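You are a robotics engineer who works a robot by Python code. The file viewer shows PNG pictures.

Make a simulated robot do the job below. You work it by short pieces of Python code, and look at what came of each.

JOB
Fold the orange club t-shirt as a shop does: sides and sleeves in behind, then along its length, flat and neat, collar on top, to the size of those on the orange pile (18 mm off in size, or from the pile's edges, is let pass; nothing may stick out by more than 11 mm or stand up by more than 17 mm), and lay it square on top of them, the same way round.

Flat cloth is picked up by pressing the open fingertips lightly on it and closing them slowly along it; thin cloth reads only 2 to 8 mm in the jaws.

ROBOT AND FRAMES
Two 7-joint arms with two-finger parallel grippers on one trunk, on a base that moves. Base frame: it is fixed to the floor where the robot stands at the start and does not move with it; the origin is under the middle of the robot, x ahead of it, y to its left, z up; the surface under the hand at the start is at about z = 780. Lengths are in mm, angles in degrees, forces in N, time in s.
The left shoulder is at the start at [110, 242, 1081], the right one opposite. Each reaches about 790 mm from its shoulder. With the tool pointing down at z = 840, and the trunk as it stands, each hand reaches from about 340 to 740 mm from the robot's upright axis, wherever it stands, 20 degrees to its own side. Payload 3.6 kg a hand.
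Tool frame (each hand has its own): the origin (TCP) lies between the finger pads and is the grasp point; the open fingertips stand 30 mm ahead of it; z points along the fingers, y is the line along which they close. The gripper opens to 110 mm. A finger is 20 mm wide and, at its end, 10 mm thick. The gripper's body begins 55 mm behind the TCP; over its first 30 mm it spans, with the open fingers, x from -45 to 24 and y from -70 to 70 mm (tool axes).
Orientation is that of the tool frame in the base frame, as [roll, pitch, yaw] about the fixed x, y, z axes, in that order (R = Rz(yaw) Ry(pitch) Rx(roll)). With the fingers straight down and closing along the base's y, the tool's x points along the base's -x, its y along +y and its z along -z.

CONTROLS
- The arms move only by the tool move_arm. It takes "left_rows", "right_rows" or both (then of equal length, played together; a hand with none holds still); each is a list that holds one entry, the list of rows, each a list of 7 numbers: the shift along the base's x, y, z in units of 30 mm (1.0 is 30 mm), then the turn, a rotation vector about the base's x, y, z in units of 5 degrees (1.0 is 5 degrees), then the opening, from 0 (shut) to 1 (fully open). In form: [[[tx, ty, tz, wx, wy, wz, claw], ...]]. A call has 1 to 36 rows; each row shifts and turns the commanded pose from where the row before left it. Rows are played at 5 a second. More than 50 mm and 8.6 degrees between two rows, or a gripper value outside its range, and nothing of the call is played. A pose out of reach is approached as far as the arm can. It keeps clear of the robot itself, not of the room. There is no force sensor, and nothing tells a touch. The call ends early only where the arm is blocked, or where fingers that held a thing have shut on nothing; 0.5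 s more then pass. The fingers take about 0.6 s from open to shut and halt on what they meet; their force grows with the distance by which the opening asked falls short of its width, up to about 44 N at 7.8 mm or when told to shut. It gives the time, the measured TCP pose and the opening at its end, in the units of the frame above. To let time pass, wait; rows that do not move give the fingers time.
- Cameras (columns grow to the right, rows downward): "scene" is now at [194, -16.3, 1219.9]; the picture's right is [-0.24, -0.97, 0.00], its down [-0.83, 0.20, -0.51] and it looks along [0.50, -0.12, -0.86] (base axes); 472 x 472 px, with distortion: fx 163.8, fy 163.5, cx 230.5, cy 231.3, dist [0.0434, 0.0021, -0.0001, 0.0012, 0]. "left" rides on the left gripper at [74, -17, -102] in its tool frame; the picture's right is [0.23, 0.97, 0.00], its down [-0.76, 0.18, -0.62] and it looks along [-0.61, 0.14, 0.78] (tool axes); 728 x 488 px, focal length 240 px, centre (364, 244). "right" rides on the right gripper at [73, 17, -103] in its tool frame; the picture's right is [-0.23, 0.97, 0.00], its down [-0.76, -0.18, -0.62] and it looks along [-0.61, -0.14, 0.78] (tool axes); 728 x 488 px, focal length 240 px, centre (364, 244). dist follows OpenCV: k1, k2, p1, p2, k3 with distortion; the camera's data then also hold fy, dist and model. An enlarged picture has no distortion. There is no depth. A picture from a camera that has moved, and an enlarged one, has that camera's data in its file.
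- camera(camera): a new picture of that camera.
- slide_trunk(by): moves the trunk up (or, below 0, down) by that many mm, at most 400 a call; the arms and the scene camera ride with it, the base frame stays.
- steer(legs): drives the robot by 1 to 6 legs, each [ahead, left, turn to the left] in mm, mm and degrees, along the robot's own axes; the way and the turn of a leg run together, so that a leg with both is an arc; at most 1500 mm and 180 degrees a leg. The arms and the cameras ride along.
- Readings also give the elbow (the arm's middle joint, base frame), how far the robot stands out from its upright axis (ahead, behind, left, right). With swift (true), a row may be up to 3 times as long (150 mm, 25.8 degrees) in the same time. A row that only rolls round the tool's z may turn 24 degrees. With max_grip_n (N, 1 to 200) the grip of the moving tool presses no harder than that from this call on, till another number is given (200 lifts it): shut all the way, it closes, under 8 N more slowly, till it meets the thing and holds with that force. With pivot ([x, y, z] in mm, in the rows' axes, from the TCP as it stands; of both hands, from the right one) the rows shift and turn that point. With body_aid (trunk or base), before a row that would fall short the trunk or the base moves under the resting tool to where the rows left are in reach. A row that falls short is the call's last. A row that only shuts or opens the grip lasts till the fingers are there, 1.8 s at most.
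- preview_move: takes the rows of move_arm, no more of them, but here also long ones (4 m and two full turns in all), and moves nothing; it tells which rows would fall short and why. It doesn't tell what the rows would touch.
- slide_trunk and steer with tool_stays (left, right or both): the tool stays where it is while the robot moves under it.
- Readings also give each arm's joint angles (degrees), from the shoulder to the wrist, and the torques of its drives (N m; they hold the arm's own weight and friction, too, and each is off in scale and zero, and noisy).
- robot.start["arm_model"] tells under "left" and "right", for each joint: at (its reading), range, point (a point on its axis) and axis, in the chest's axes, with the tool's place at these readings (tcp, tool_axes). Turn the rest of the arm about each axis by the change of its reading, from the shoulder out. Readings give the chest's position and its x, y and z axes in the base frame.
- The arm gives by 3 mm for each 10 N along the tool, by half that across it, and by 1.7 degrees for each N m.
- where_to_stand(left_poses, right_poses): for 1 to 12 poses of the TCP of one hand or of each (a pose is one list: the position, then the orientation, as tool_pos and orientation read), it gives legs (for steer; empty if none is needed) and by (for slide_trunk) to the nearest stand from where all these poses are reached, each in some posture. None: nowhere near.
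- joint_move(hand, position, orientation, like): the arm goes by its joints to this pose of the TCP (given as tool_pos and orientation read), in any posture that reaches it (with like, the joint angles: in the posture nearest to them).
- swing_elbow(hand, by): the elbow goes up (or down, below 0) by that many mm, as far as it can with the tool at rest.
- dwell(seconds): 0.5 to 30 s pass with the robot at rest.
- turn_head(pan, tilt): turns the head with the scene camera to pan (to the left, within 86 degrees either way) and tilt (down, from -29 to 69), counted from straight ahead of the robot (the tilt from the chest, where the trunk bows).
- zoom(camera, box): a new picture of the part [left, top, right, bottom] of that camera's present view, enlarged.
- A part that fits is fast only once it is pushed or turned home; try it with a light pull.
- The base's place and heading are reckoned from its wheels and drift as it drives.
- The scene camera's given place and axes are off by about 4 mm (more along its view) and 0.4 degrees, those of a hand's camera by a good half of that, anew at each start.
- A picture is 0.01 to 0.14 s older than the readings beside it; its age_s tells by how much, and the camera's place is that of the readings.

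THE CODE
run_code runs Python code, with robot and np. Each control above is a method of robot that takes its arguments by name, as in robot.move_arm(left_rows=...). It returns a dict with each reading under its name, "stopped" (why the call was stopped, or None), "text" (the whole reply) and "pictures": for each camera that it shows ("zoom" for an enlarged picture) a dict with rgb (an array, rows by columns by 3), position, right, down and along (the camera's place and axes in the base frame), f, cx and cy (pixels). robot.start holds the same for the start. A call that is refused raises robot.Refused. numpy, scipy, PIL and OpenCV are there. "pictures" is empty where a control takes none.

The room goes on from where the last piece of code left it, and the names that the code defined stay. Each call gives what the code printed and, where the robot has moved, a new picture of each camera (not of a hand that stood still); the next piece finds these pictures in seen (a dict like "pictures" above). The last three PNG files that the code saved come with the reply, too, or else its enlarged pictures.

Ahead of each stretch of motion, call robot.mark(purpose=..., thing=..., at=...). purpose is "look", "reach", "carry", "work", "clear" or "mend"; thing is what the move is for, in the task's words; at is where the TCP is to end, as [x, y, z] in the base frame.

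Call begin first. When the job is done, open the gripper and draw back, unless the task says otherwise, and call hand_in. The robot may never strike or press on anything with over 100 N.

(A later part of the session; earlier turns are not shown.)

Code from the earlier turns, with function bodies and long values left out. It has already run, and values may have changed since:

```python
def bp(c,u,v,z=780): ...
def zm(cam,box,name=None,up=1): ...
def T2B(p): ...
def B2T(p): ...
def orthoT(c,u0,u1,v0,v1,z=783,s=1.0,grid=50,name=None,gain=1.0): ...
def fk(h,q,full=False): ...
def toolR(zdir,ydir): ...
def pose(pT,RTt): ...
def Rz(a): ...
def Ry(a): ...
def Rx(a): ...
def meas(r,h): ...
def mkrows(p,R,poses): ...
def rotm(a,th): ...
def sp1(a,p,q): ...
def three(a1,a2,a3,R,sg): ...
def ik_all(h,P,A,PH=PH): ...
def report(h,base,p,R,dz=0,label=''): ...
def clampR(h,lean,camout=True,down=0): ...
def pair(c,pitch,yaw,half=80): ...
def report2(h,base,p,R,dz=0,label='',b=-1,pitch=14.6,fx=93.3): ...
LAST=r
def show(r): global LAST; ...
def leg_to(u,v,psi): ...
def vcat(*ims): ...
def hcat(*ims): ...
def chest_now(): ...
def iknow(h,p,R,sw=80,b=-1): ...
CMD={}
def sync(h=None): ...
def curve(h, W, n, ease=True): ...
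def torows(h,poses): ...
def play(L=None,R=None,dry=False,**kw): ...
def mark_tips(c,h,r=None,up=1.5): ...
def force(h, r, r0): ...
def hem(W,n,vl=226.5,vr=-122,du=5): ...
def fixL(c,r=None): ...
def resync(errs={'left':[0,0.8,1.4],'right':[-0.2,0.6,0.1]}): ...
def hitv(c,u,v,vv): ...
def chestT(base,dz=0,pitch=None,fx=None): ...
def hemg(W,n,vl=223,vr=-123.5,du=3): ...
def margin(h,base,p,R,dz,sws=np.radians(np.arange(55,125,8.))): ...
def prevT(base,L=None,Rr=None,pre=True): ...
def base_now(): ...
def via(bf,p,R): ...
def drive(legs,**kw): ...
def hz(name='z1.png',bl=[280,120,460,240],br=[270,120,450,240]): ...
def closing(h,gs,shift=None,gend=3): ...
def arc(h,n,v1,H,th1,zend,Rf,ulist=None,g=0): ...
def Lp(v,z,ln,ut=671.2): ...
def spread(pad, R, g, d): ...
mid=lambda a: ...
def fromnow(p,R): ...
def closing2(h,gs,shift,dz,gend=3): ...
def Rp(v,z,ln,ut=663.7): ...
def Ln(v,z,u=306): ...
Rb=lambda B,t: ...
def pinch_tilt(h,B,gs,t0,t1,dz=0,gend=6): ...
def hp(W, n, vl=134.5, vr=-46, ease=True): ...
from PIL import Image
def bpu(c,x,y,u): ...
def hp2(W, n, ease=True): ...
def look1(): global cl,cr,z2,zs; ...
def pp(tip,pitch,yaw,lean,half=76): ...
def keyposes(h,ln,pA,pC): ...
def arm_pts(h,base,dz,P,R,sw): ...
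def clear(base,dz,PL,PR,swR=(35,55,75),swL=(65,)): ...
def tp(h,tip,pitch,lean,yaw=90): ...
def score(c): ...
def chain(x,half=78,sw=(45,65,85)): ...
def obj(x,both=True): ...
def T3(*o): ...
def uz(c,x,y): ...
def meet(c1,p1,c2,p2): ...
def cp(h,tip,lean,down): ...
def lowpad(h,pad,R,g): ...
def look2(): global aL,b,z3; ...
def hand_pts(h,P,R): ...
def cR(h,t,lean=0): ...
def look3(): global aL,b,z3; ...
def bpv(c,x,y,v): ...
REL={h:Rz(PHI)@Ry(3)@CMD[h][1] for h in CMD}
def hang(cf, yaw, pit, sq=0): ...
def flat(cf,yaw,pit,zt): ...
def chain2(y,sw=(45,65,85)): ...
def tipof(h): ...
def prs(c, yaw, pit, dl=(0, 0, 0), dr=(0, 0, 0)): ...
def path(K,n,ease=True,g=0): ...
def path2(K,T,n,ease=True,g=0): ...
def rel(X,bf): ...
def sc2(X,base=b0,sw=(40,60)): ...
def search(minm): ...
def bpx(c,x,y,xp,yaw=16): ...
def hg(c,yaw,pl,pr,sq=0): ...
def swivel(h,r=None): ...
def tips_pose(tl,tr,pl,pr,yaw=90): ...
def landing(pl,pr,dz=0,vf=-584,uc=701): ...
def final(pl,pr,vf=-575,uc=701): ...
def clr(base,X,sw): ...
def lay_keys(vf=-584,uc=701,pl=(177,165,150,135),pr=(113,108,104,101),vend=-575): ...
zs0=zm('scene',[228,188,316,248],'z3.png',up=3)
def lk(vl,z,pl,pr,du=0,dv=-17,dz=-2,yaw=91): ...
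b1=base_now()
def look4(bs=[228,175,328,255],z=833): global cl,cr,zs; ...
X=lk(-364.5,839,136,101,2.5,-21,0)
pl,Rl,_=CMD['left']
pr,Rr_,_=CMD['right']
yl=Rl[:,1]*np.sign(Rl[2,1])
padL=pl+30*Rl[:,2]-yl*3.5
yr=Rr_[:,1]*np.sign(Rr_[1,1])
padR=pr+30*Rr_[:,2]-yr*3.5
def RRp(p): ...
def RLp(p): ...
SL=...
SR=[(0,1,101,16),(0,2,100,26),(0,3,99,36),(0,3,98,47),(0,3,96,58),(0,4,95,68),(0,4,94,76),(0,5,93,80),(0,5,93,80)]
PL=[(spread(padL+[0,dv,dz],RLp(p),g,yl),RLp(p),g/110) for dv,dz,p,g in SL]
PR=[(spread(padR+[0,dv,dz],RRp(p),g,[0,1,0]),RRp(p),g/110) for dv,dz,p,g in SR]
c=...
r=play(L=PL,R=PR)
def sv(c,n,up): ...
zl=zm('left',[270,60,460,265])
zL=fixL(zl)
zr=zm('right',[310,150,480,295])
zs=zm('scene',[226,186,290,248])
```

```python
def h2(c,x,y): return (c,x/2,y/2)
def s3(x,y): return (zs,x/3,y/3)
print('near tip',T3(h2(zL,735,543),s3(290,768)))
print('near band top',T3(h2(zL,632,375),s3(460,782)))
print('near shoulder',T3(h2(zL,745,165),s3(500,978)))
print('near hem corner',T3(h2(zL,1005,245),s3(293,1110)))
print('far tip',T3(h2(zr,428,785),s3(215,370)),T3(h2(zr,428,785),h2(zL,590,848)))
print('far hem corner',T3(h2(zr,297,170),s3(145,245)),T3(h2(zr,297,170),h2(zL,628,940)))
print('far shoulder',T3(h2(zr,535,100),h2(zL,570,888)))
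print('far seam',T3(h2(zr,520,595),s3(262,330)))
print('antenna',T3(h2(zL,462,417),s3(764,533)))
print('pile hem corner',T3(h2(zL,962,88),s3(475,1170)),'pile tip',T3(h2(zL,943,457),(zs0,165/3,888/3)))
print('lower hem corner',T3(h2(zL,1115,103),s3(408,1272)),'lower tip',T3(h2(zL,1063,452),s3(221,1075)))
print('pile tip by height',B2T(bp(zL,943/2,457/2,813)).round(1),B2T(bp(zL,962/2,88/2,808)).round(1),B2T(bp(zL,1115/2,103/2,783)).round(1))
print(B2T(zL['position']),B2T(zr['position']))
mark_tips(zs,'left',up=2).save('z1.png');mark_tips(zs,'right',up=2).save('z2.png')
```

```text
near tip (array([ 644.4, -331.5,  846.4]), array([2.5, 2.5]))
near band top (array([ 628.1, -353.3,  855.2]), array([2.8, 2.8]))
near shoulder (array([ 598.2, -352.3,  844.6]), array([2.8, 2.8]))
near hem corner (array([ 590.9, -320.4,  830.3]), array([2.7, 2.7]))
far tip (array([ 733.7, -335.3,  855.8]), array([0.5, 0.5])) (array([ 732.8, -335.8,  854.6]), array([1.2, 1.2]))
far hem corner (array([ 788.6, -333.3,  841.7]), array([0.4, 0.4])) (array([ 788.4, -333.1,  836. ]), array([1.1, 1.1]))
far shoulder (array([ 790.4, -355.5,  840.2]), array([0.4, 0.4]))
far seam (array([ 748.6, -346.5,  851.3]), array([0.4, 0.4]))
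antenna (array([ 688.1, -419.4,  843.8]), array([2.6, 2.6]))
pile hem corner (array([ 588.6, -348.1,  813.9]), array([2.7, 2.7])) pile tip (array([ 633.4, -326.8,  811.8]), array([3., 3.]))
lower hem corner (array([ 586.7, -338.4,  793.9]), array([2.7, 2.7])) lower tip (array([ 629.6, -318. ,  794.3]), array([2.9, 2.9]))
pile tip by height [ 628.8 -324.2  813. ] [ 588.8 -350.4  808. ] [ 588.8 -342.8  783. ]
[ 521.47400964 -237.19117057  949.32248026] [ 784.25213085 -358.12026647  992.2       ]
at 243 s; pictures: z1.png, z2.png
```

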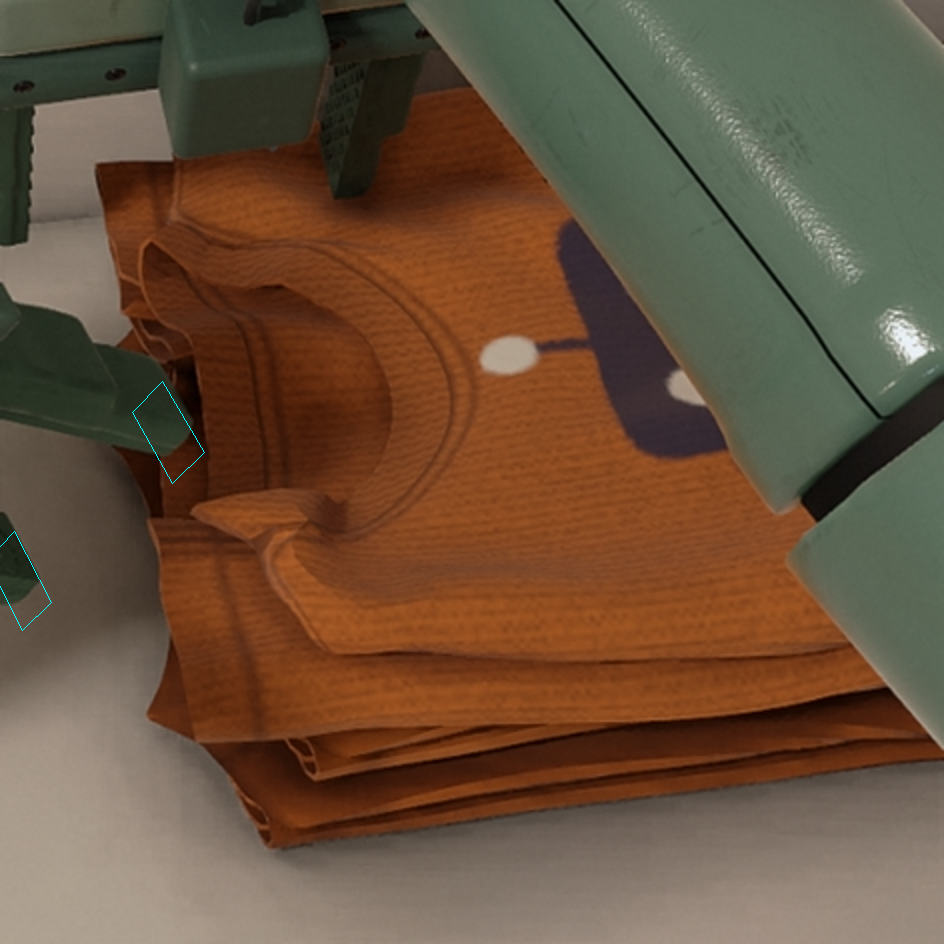

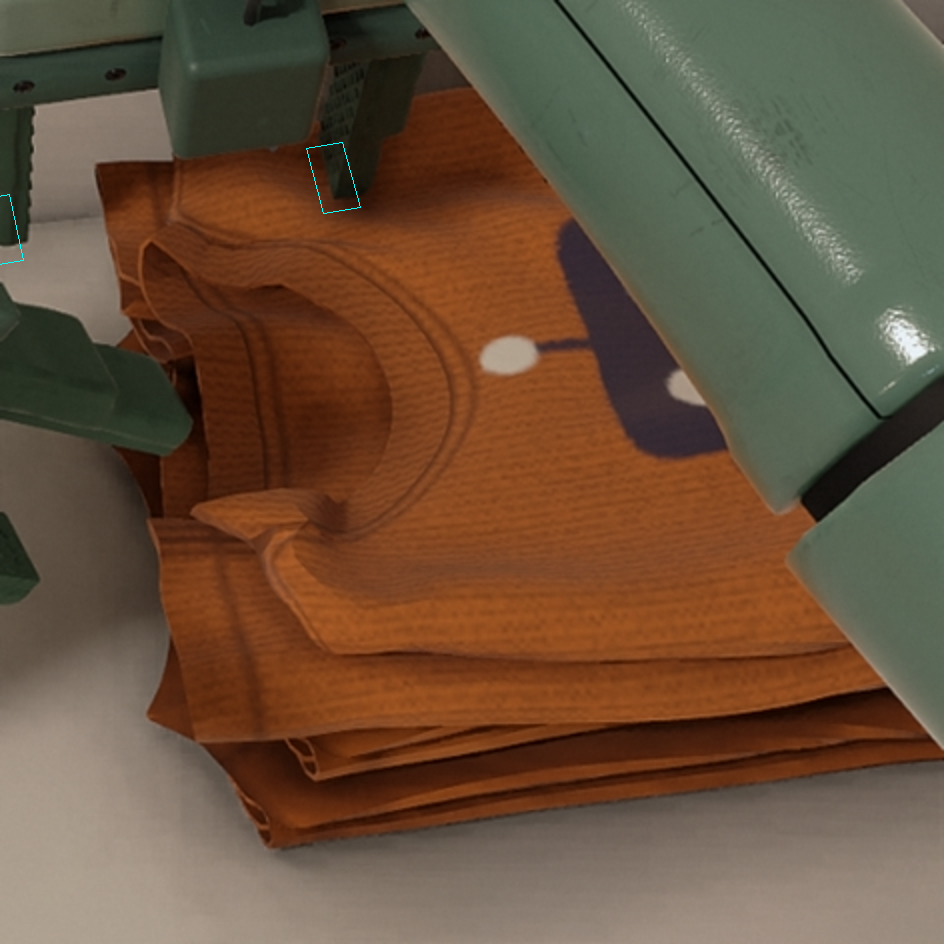

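```python
def tipR(pad,p=93,g=70): 
    R=RRp(p);return (spread(pad,R,g,[0,1,0]),R,g/110)
def tipL(pad,p=112,g=70):
    R=RLp(p);return (spread(np.array(pad,float)-[-0.7,2.3,1],R,g,[0,1,0]),R,g/110)
def fingers(P):
    p,R,g=P;out=[]
    for s in (1,-1):
        C=np.array([p+R@[x,s*(g*55+y),30] for x in (-10,10) for y in (0,10)]);out.append((C.mean(0).round().tolist(),round(C[:,2].min(),1)))
    return out
A=tipL((615,-356,838));B=tipR((757,-360,838))
print(fingers(A),fingers(B));c=clr(b1,{'left':A[:2],'right':B[:2]},(40,));print(c[0].round(),c[1:])
PL=curve('left',[tipL((622,-338,880),128,55),tipL((616,-354,866),114,68),tipL((615,-356,852))],8)
PR=curve('right',[tipR((765,-383,858),93,78),tipR((758,-364,864),93,72),tipR((757,-360,853))],8)
print([ (c:=clr(b1,{'left':l[:2],'right':q[:2]},(40,)))[0][0][0].round() for l,q in zip(PL,PR)])
print([fingers(x) for x in PL])
play(L=PL,R=PR,dry=True)
```

```text
[([614.0, -289.0, 809.0], np.float64(804.1)), ([616.0, -363.0, 839.0], np.float64(834.1))] [([757.0, -365.0, 838.0], np.float64(834.2)), ([756.0, -285.0, 834.0], np.float64(830.0))]
[[14. 92. 48. 20.]] (np.float64(453.7366051163691), np.float64(544.4960939893116), np.float64(34.22450536435174))
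[np.float64(57.0), np.float64(50.0), np.float64(40.0), np.float64(28.0), np.float64(19.0), np.float64(11.0), np.float64(8.0), np.float64(12.0)]
[[([629.0, -291.0, 848.0], np.float64(842.1)), ([630.0, -325.0, 887.0], np.float64(880.9))], [([627.0, -293.0, 846.0], np.float64(840.1)), ([627.0, -332.0, 886.0], np.float64(879.8))], [([623.0, -293.0, 843.0], np.float64(837.6)), ([624.0, -340.0, 883.0], np.float64(877.8))], [([621.0, -293.0, 841.0], np.float64(835.9)), ([622.0, -347.0, 881.0], np.float64(875.1))], [([619.0, -292.0, 840.0], np.float64(834.5)), ([620.0, -353.0, 877.0], np.float64(871.4))], [([617.0, -291.0, 837.0], np.float64(832.3)), ([618.0, -358.0, 871.0], np.float64(866.0))], [([615.0, -289.0, 831.0], np.float64(825.9)), ([616.0, -362.0, 862.0], np.float64(856.8))], [([614.0, -289.0, 823.0], np.float64(818.1)), ([616.0, -363.0, 853.0], np.float64(848.1))]]
PREVIEW every row is in reach
at 243 s; pictures: scene
```

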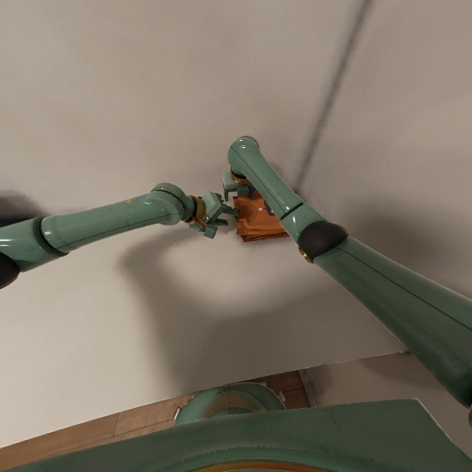

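```python
robot.mark(purpose='work',thing='orange club t-shirt (smooth the collar)',at=list(T2B([675,-325,858]).round()))
r=play(L=PL,R=PR)
r0=r
r=play(L=[tipL((615,-356,846)),tipL((615,-356,840)),tipL((615,-356,836))],R=[tipR((757,-360,847)),tipR((757,-360,841)),tipR((757,-360,837))])
print(force('left',r,r0),force('right',r,r0))
def look5():
    global zl,zL,zr,zs
    zl=zm('left',[200,40,460,265]);zL=fixL(zl);sv(zl,'z1.png',1.6)
    zr=zm('right',[310,130,520,295]);sv(zr,'z2.png',1.6)
    zs=zm('scene',[226,186,290,248]);sv(zs,'z3.png',2.5)
look5()
```

```text
t 245.5 stopped None
left T [ 604.8 -312.6  864.9] z [ 0.33 -0.35 -0.88] x [-0.95 -0.13 -0.3 ] g 68.6 q [98.8, 12.3, -91.9, 93.5, 87.0, -77.0, 115.5] el [ 488.   38. 1050.]
right T [ 744.9 -324.4  878.4] z [ 0.38 -0.04 -0.92] x [0.92 0.04 0.38] g 70.1 q [76.2, -3.2, -34.7, 61.6, 58.6, -119.2, -113.1] el [ 433. -448.  955.]
base T [  53.8 -219.6] -3.5 chest [ 143.2 -221.9 1086.6] pitch -14.6 out [750.0, 300.0, 340.0, 300.0]
 err left [-0.6  2.8  0.6] [ 0.1 -0.3 -0.3] tq [14.42, -1.08, 8.2, 0.95, -0.42, 0.11, 0.03]
 err right [-0.  -0.6 -0.4] [0.  0.1 0.2] tq [17.95, -2.34, 2.85, 5.77, -0.22, 0.06, 0.06]
t 246.3 stopped None
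left T [ 605.1 -312.6  849.1] z [ 0.33 -0.35 -0.88] x [-0.95 -0.13 -0.3 ] g 68.6 q [97.0, 12.1, -92.5, 92.8, 84.8, -75.7, 114.9] el [ 486.   37. 1039.]
right T [ 744.6 -323.6  862. ] z [ 0.38 -0.04 -0.92] x [0.92 0.04 0.38] g 70.1 q [74.9, -2.8, -35.9, 61.1, 57.1, -116.3, -114.2] el [ 430. -449.  949.]
base T [  53.8 -219.6] -3.5 chest [ 143.3 -221.8 1086.6] pitch -14.6 out [750.0, 300.0, 340.0, 300.0]
 err left [-0.3  2.8  0.8] [ 0.1 -0.3 -0.3] tq [14.71, -0.43, 8.16, 1.35, -0.37, 0.2, 0.04]
 err right [-0.3  0.2 -0.8] [0.  0.1 0.2] tq [18.2, -1.48, 2.83, 5.64, -0.2, 0.16, 0.03]
[ 0.7 -0.4 -0.9] [-1.  -0.1  0.5]
at 246 s; pictures: scene, right, left, z1.png, z2.png, z3.png
```

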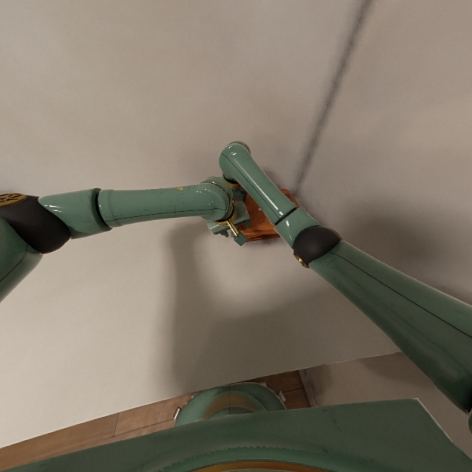

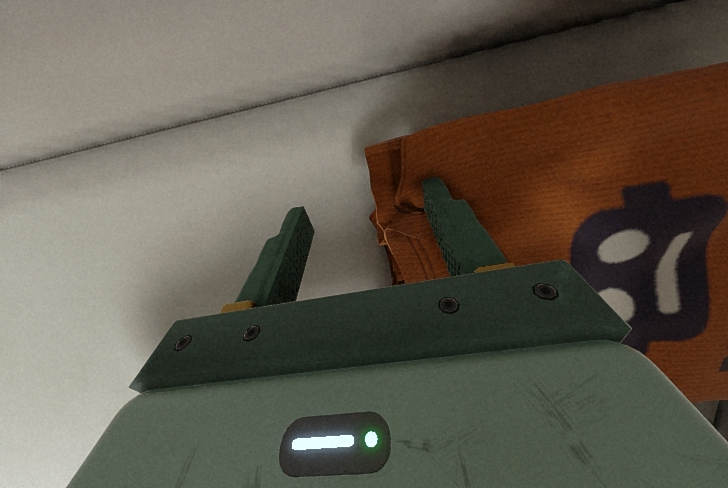

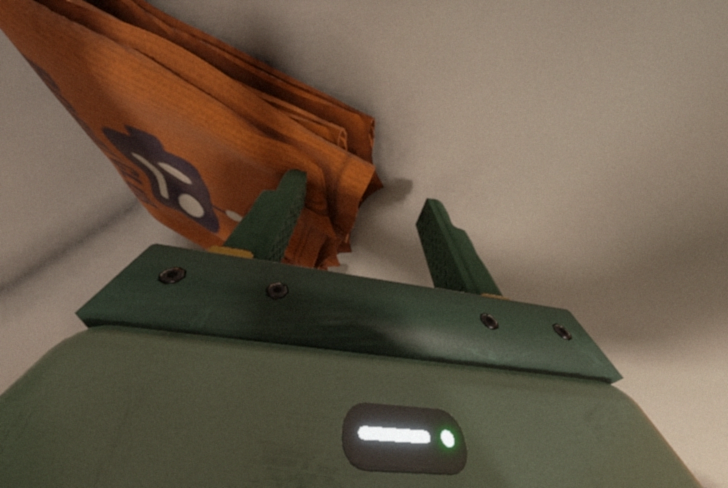

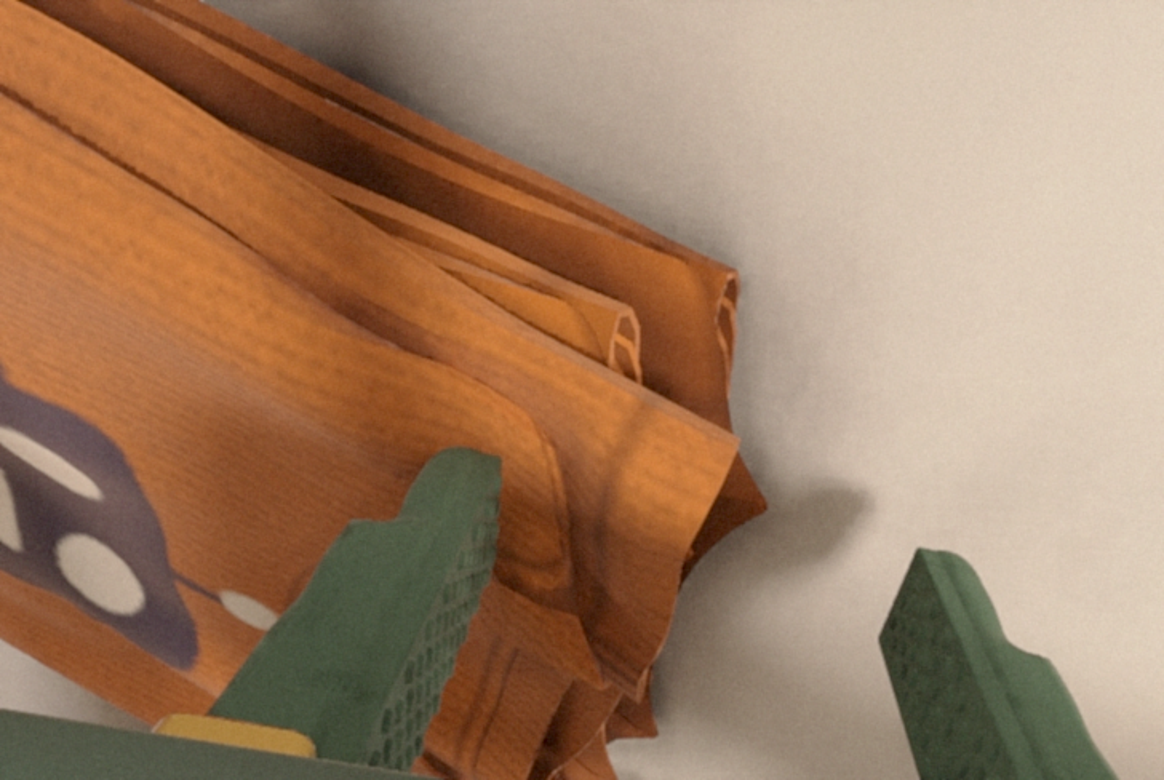

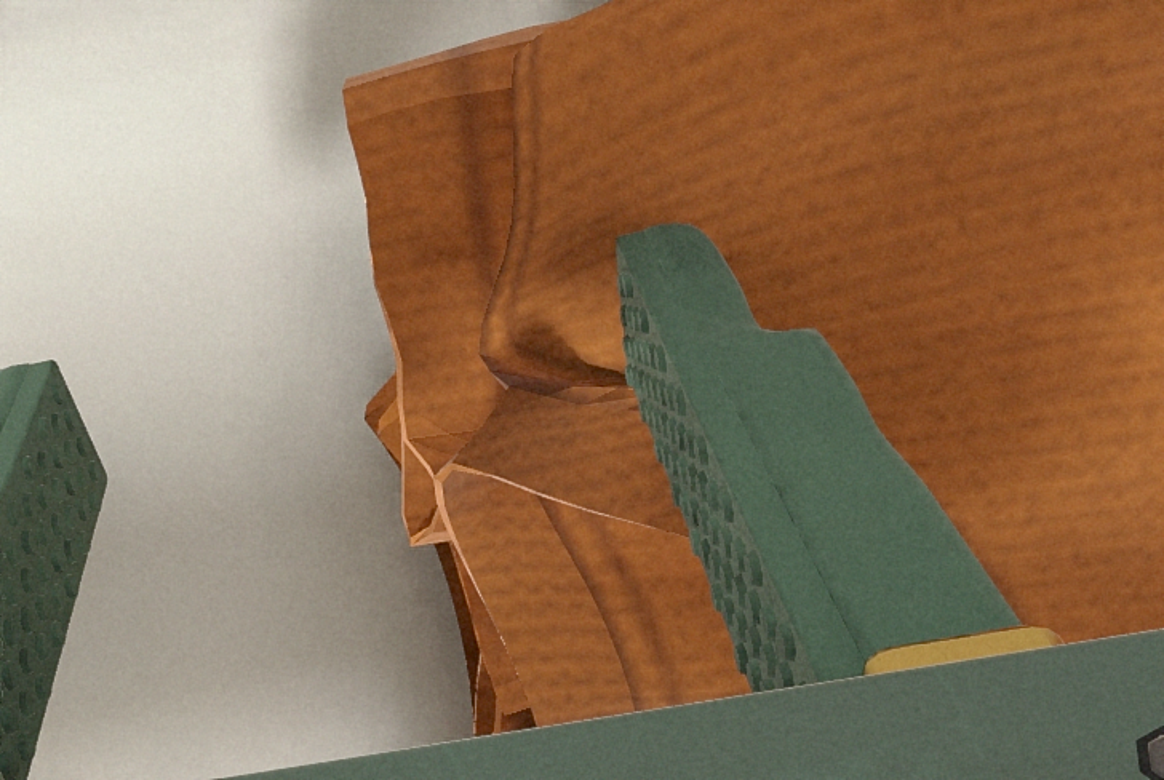

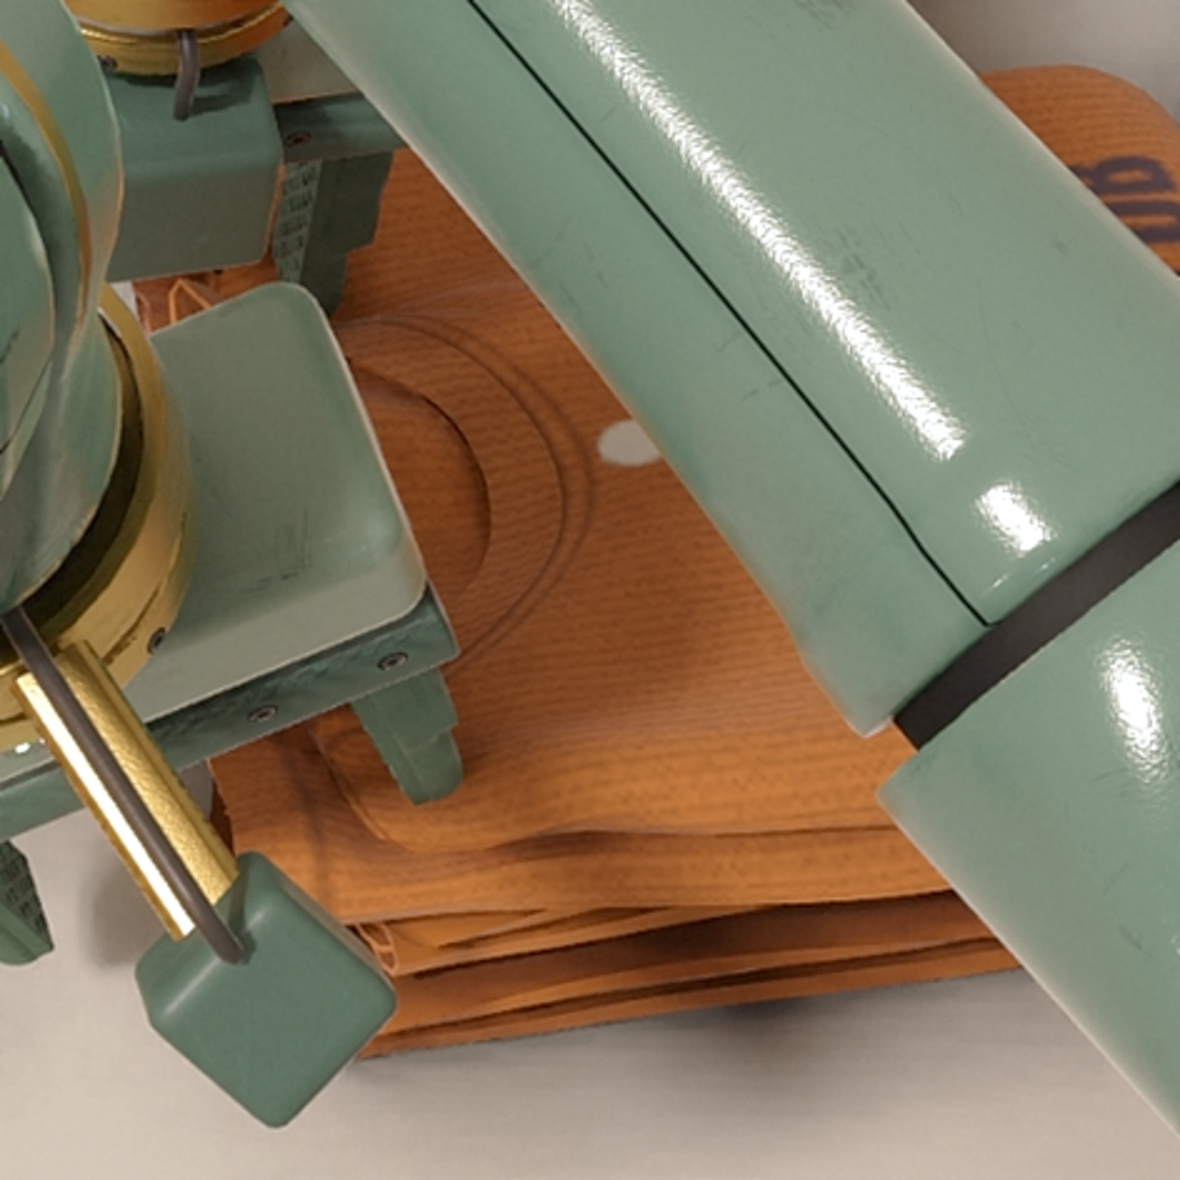

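```python
def at(c,x,y,z,up): return B2T(bp(c,x/up,y/up,z)).round(1)
print('before: near hem',at(zL,738,440,828,1.6),'near sh',at(zL,525,408,836,1.6),'near tip',at(zL,603,686,838,1.6),'far hem',at(zr,343,85,836,1.6),'far sh',at(zr,535,42,838,1.6),'far tip',at(zr,442,478,843,1.6))
zL1,zr1=zL,zr
r=play(L=[tipL((614,-355.5,835)),tipL((611,-353.5,834.5)),tipL((608,-351.5,834.5)),tipL((606.5,-350.5,834.5))],R=[tipR((757.5,-359.5,836)),tipR((759.5,-357.5,835.5)),tipR((761.5,-355.5,835.5)),tipR((762.5,-354.5,835.5))])
print(force('left',r,r0),force('right',r,r0))
look5()
a=hcat(*[orthoT(c,565,700,-440,-295,z=832,s=5,grid=10,gain=1.4) for c in (zL1,zL)]);b_=hcat(*[orthoT(c,700,800,-440,-295,z=838,s=5,grid=10,gain=1.4) for c in (zr1,zr)])
vcat(b_,a).save('z3.png')
```

```text
before: near hem [ 585.7 -322.5  828. ] near sh [ 592.2 -353.   836. ] near tip [ 646.3 -330.4  838. ] far hem [ 788.7 -331.6  836. ] far sh [ 788.8 -355.   838. ] far tip [ 739.6 -335.3  843. ]
t 248.0 stopped None
left T [ 596.4 -307.1  847.7] z [ 0.32 -0.35 -0.88] x [-0.95 -0.13 -0.3 ] g 68.6 q [96.9, 13.4, -92.9, 95.6, 84.0, -76.2, 116.9] el [ 486.   43. 1039.]
right T [ 750.3 -319.   860.7] z [ 0.38 -0.04 -0.92] x [0.92 0.04 0.38] g 70.1 q [76.2, -3.7, -36.5, 57.9, 56.2, -113.7, -115.4] el [ 433. -444.  955.]
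base T [  53.8 -219.6] -3.5 chest [ 143.2 -221.9 1086.6] pitch -14.6 out [750.0, 300.0, 340.0, 300.0]
 err left [-0.6  2.7  0.9] [ 0.1 -0.2 -0.3] tq [14.79, -0.62, 8.29, 1.23, -0.33, 0.1, -0.01]
 err right [-0.1 -0.7 -0.6] [0.  0.1 0.2] tq [18.57, -2.52, 2.79, 5.42, -0.22, 0.23, 0.01]
[ 1.  -1.  -1.3] [-1.4 -0.5  0.4]
at 248 s; pictures: scene, right, left, z1.png, z2.png, z3.png
```

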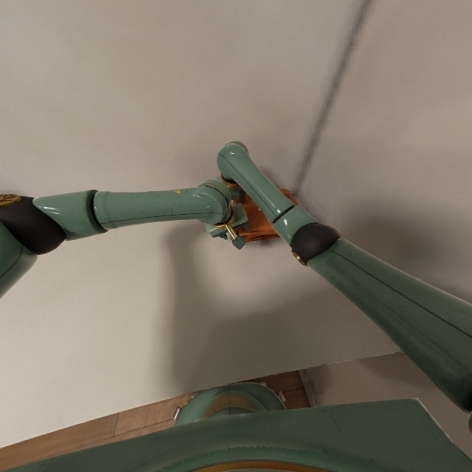

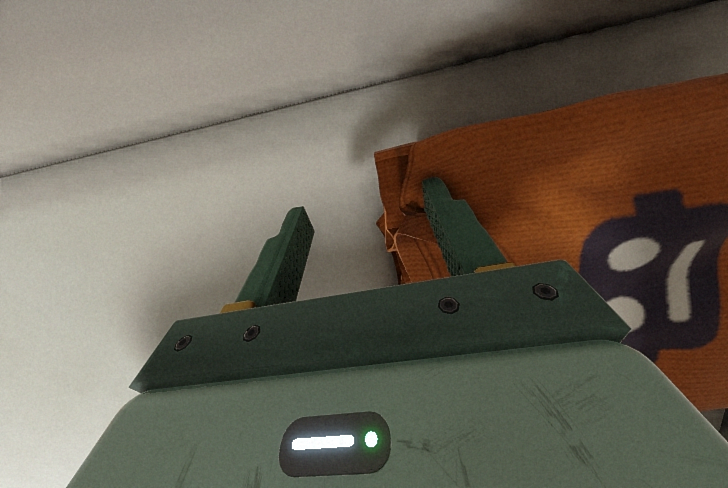

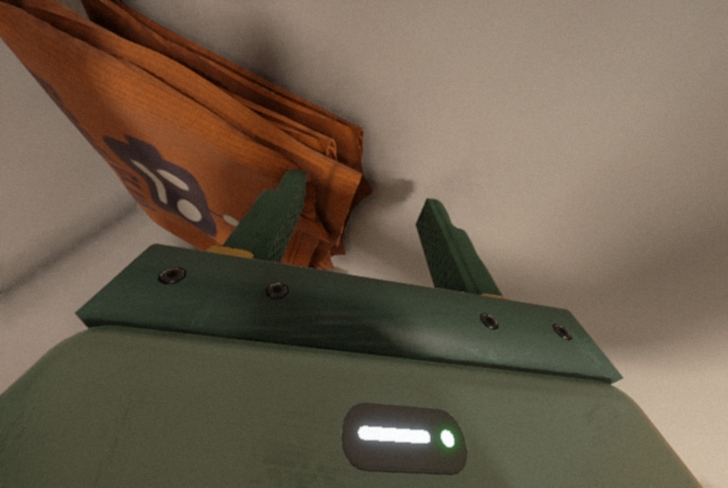

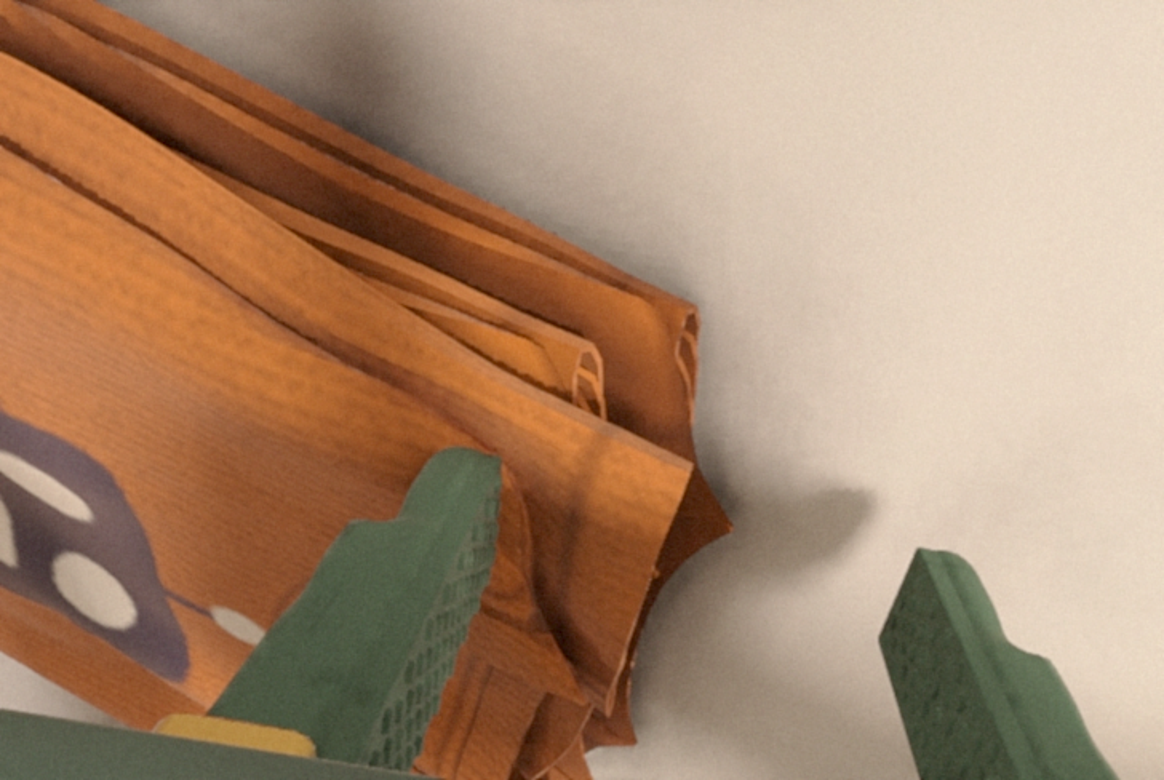

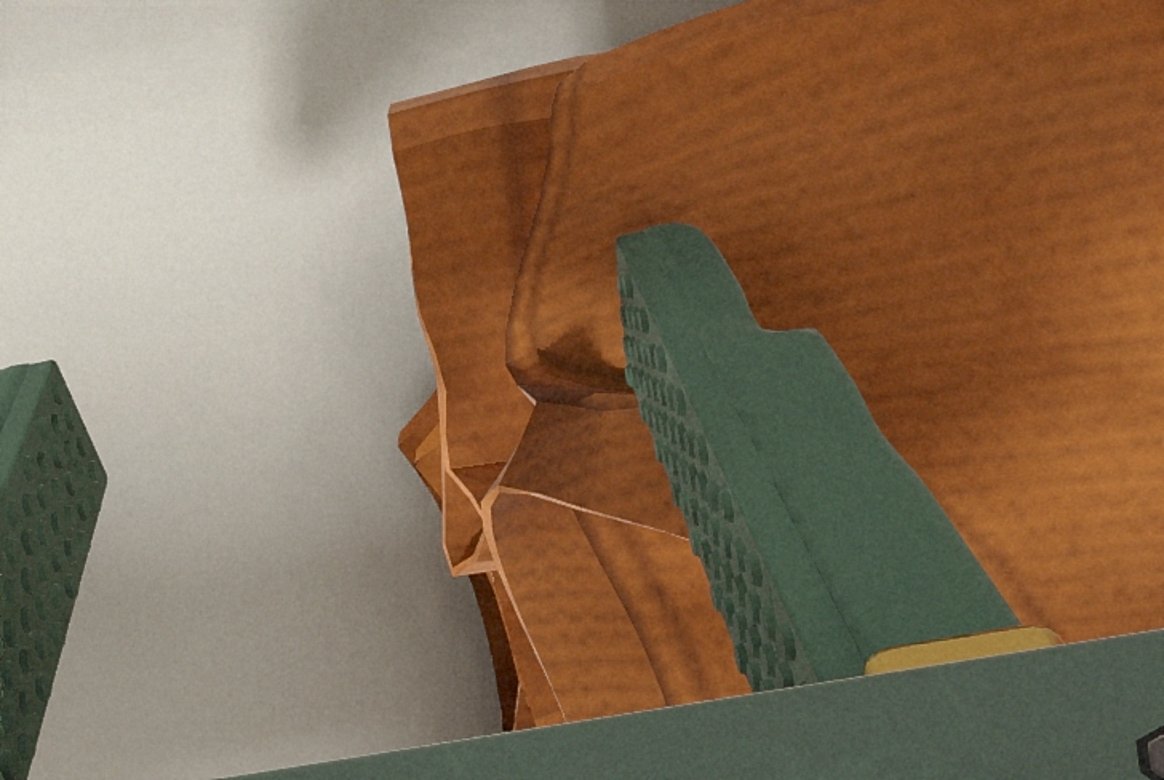

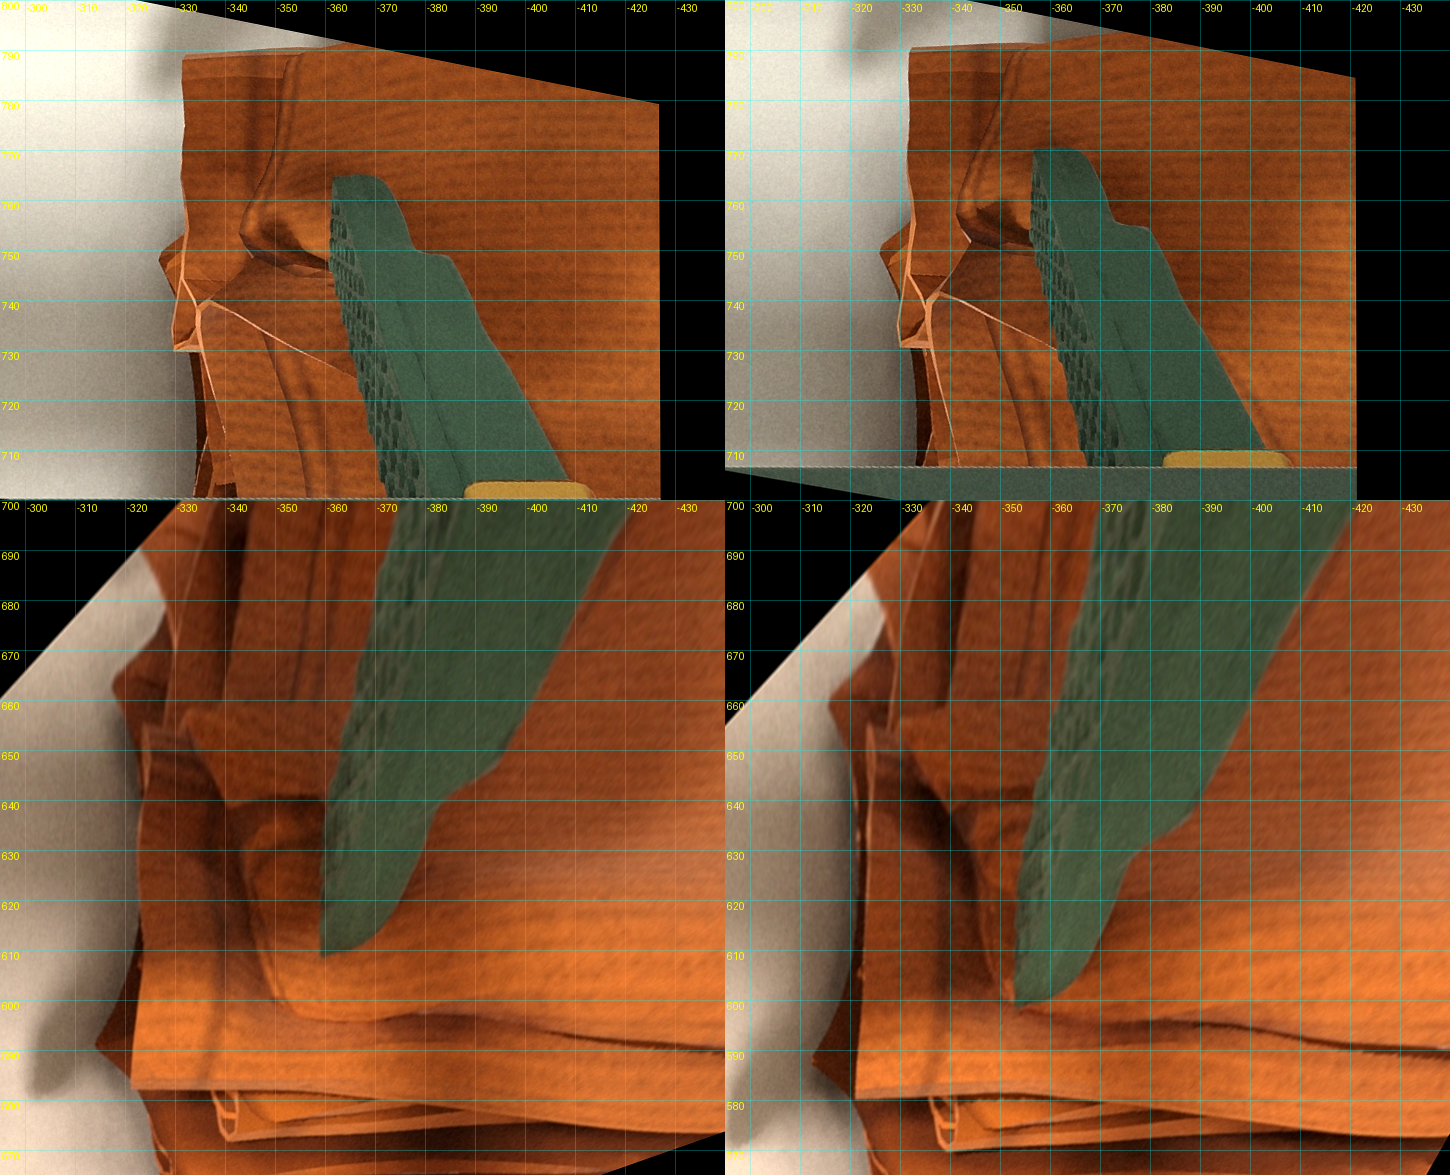

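```python
EL=np.array([-0.6,2.6,0.9])
def lowL(pad,p,g):
    R=RLp(p);return (spread(np.array(pad,float)-EL,R,g,[0,-0.3,1]),R,g/110)
A=lowL((620,-338,838),162,26);print(fingers(A))
p,R,g=A;print('rail',[(p+R@[x,y,-55]).round().tolist() for x in (-24,24) for y in (-70,70)])
PL=curve('left',[tipL((607,-348,852),116,64),lowL((615,-305,850),140,40),lowL((619,-330,850),158,28),lowL((620,-338,840),162,26)],12)
print([fingers(x) for x in PL])
robot.mark(purpose='mend',thing='orange club t-shirt (near shoulder)',at=list(T2B(A[0]).round()))
r=play(L=PL)
zl=zm('left',[260,90,440,265]);zL=fixL(zl);sv(zl,'z1.png',2)
zs=zm('scene',[222,190,286,252]);sv(zs,'z3.png',2.5)
```

```text
[([621.0, -339.0, 832.0], np.float64(826.6)), ([621.0, -350.0, 867.0], np.float64(860.8))]
rail [[615.0, -282.0, 943.0], [615.0, -239.0, 810.0], [570.0, -298.0, 939.0], [569.0, -254.0, 805.0]]
[[([606.0, -285.0, 810.0], np.float64(805.2)), ([607.0, -357.0, 841.0], np.float64(835.9))], [([607.0, -288.0, 821.0], np.float64(815.9)), ([608.0, -355.0, 854.0], np.float64(848.5))], [([608.0, -293.0, 828.0], np.float64(823.0)), ([609.0, -351.0, 864.0], np.float64(858.7))], [([610.0, -296.0, 835.0], np.float64(829.0)), ([611.0, -347.0, 872.0], np.float64(866.8))], [([613.0, -298.0, 840.0], np.float64(834.0)), ([613.0, -342.0, 878.0], np.float64(872.8))], [([615.0, -302.0, 844.0], np.float64(837.8)), ([615.0, -338.0, 882.0], np.float64(876.5))], [([616.0, -307.0, 846.0], np.float64(840.1)), ([617.0, -336.0, 884.0], np.float64(878.4))], [([617.0, -313.0, 847.0], np.float64(840.8)), ([618.0, -338.0, 885.0], np.float64(878.7))], [([618.0, -322.0, 846.0], np.float64(840.4)), ([619.0, -341.0, 883.0], np.float64(877.3))], [([620.0, -330.0, 845.0], np.float64(838.7)), ([620.0, -345.0, 880.0], np.float64(874.0))], [([620.0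, -337.0, 838.0], np.float64(831.9)), ([621.0, -349.0, 872.0], np.float64(866.4))], [([621.0, -339.0, 834.0], np.float64(828.6)), ([621.0, -350.0, 869.0], np.float64(862.8))]]
t 250.8 stopped None
left T [ 609.7 -314.8  861.3] z [ 0.33 -0.9  -0.29] x [-0.94 -0.31 -0.1 ] g 25.2 q [71.8, 27.2, -77.8, 98.5, 60.5, -20.4, 94.7] el [430. 121. 930.]
right T [ 750.3 -318.7  860.9] z [ 0.38 -0.04 -0.92] x [0.92 0.04 0.38] g 70.1 q [76.2, -3.7, -36.5, 57.9, 56.2, -113.7, -115.5] el [ 433. -444.  955.]
base T [  53.8 -219.6] -3.5 chest [ 143.1 -221.8 1086.7] pitch -14.6 out [750.0, 300.0, 430.0, 300.0]
 err left [-0.9  2.9  1. ] [ 0.2 -0.3 -0.2] tq [13.0, -0.67, 8.0, 4.23, -0.12, 0.66, 0.04]
 err right [-0.1 -0.4 -0.4] [0.  0.1 0.2] tq [18.18, -1.95, 2.91, 5.49, -0.17, 0.22, -0.01]
at 251 s; pictures: scene, left, z1.png, z3.png
```

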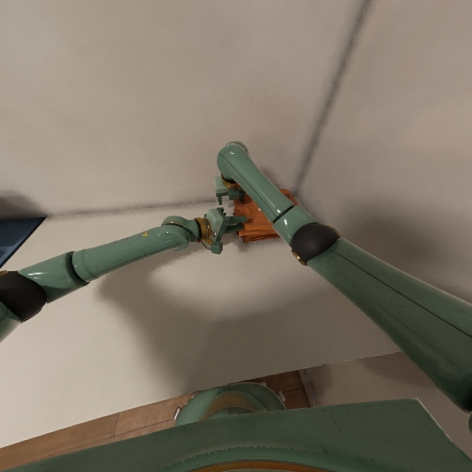

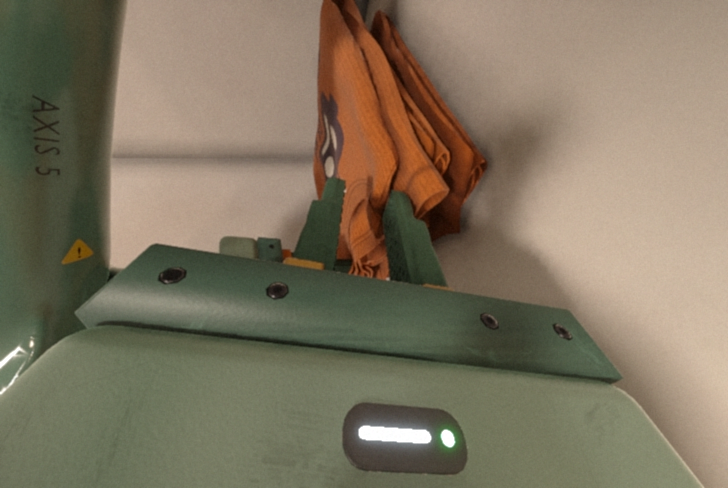

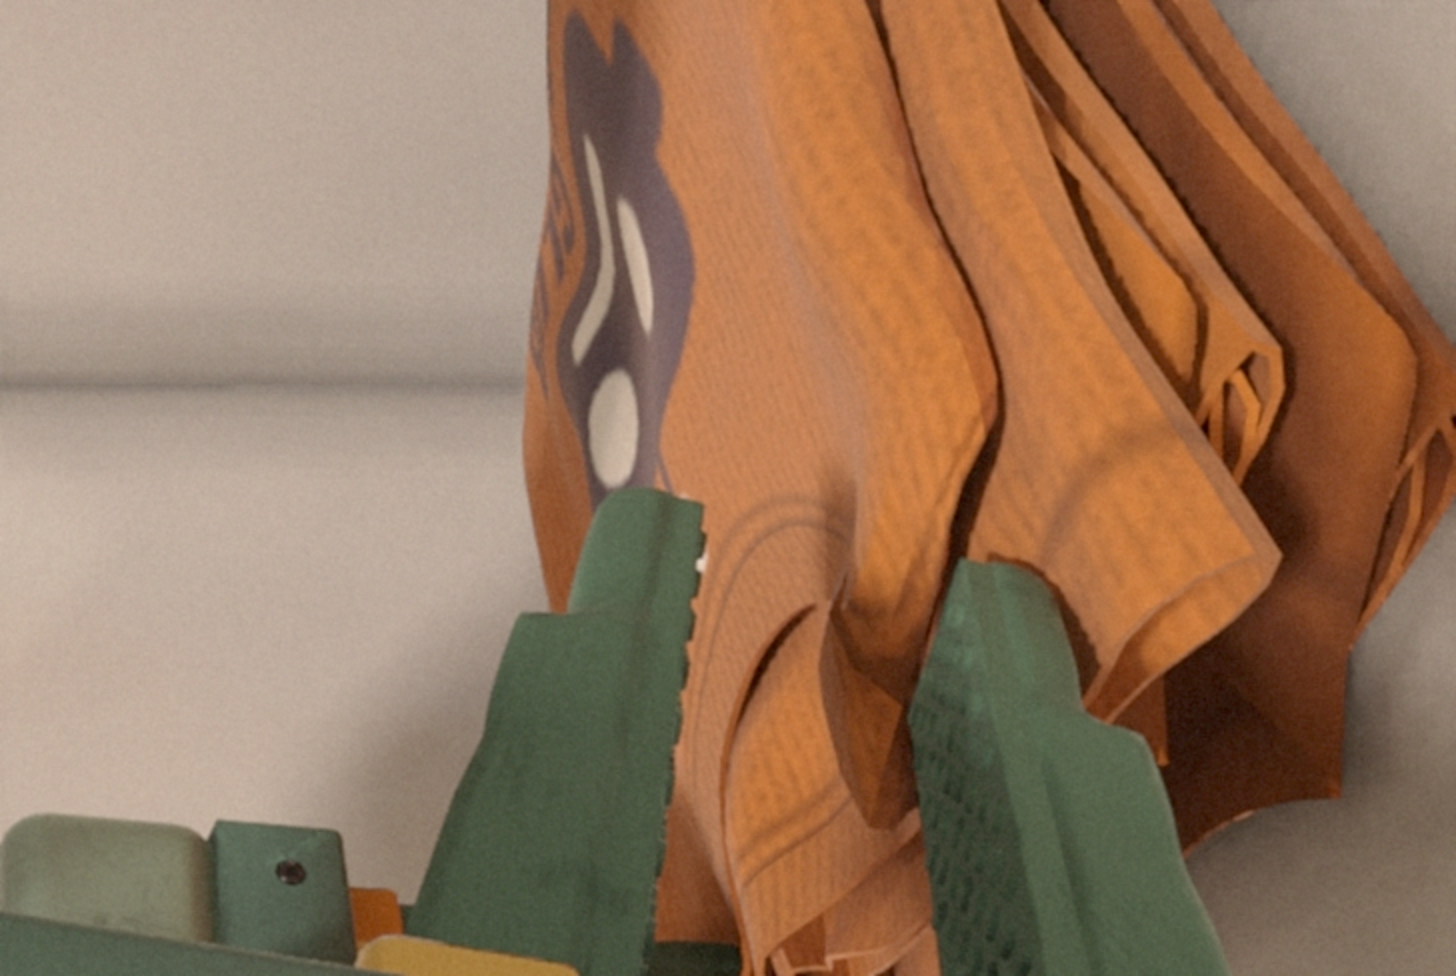

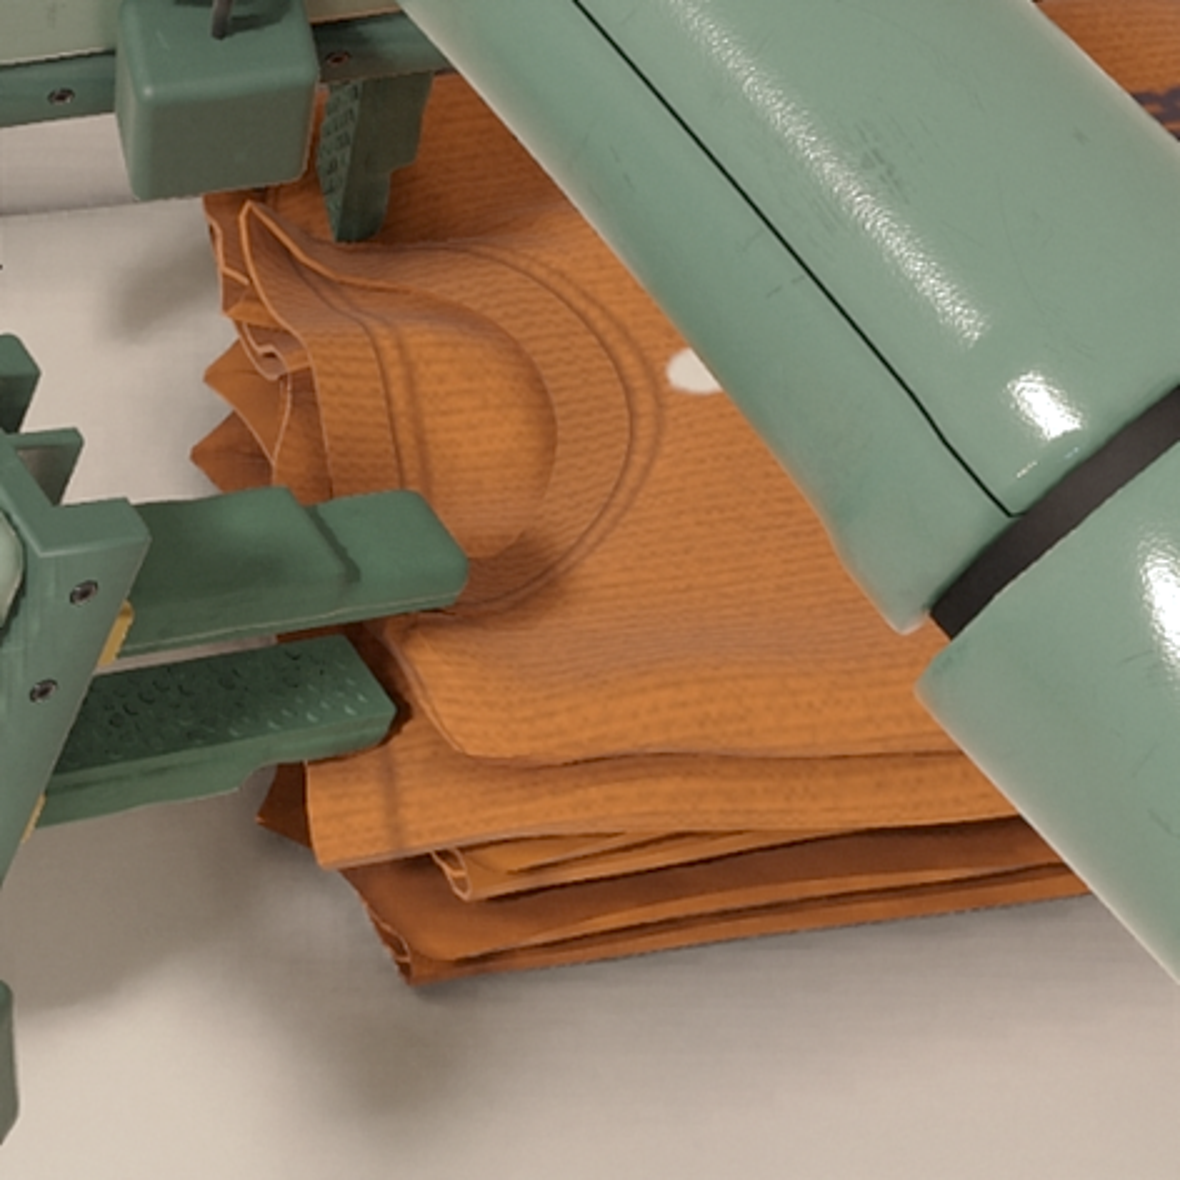

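```python
import inspect
look5()
for k in seen: print(k, seen[k]['rgb'].shape)
show(LAST)
```

```text
scene (472, 472, 3)
right (488, 728, 3)
left (488, 728, 3)
t 250.8 stopped None
left T [ 609.7 -314.8  861.3] z [ 0.33 -0.9  -0.29] x [-0.94 -0.31 -0.1 ] g 25.2 q [71.8, 27.2, -77.8, 98.5, 60.5, -20.4, 94.7] el [430. 121. 930.]
right T [ 750.3 -318.7  860.9] z [ 0.38 -0.04 -0.92] x [0.92 0.04 0.38] g 70.1 q [76.2, -3.7, -36.5, 57.9, 56.2, -113.7, -115.5] el [ 433. -444.  955.]
base T [  53.8 -219.6] -3.5 chest [ 143.1 -221.8 1086.7] pitch -14.6 out [750.0, 300.0, 430.0, 300.0]
at 251 s; pictures: z1.png, z2.png, z3.png
```

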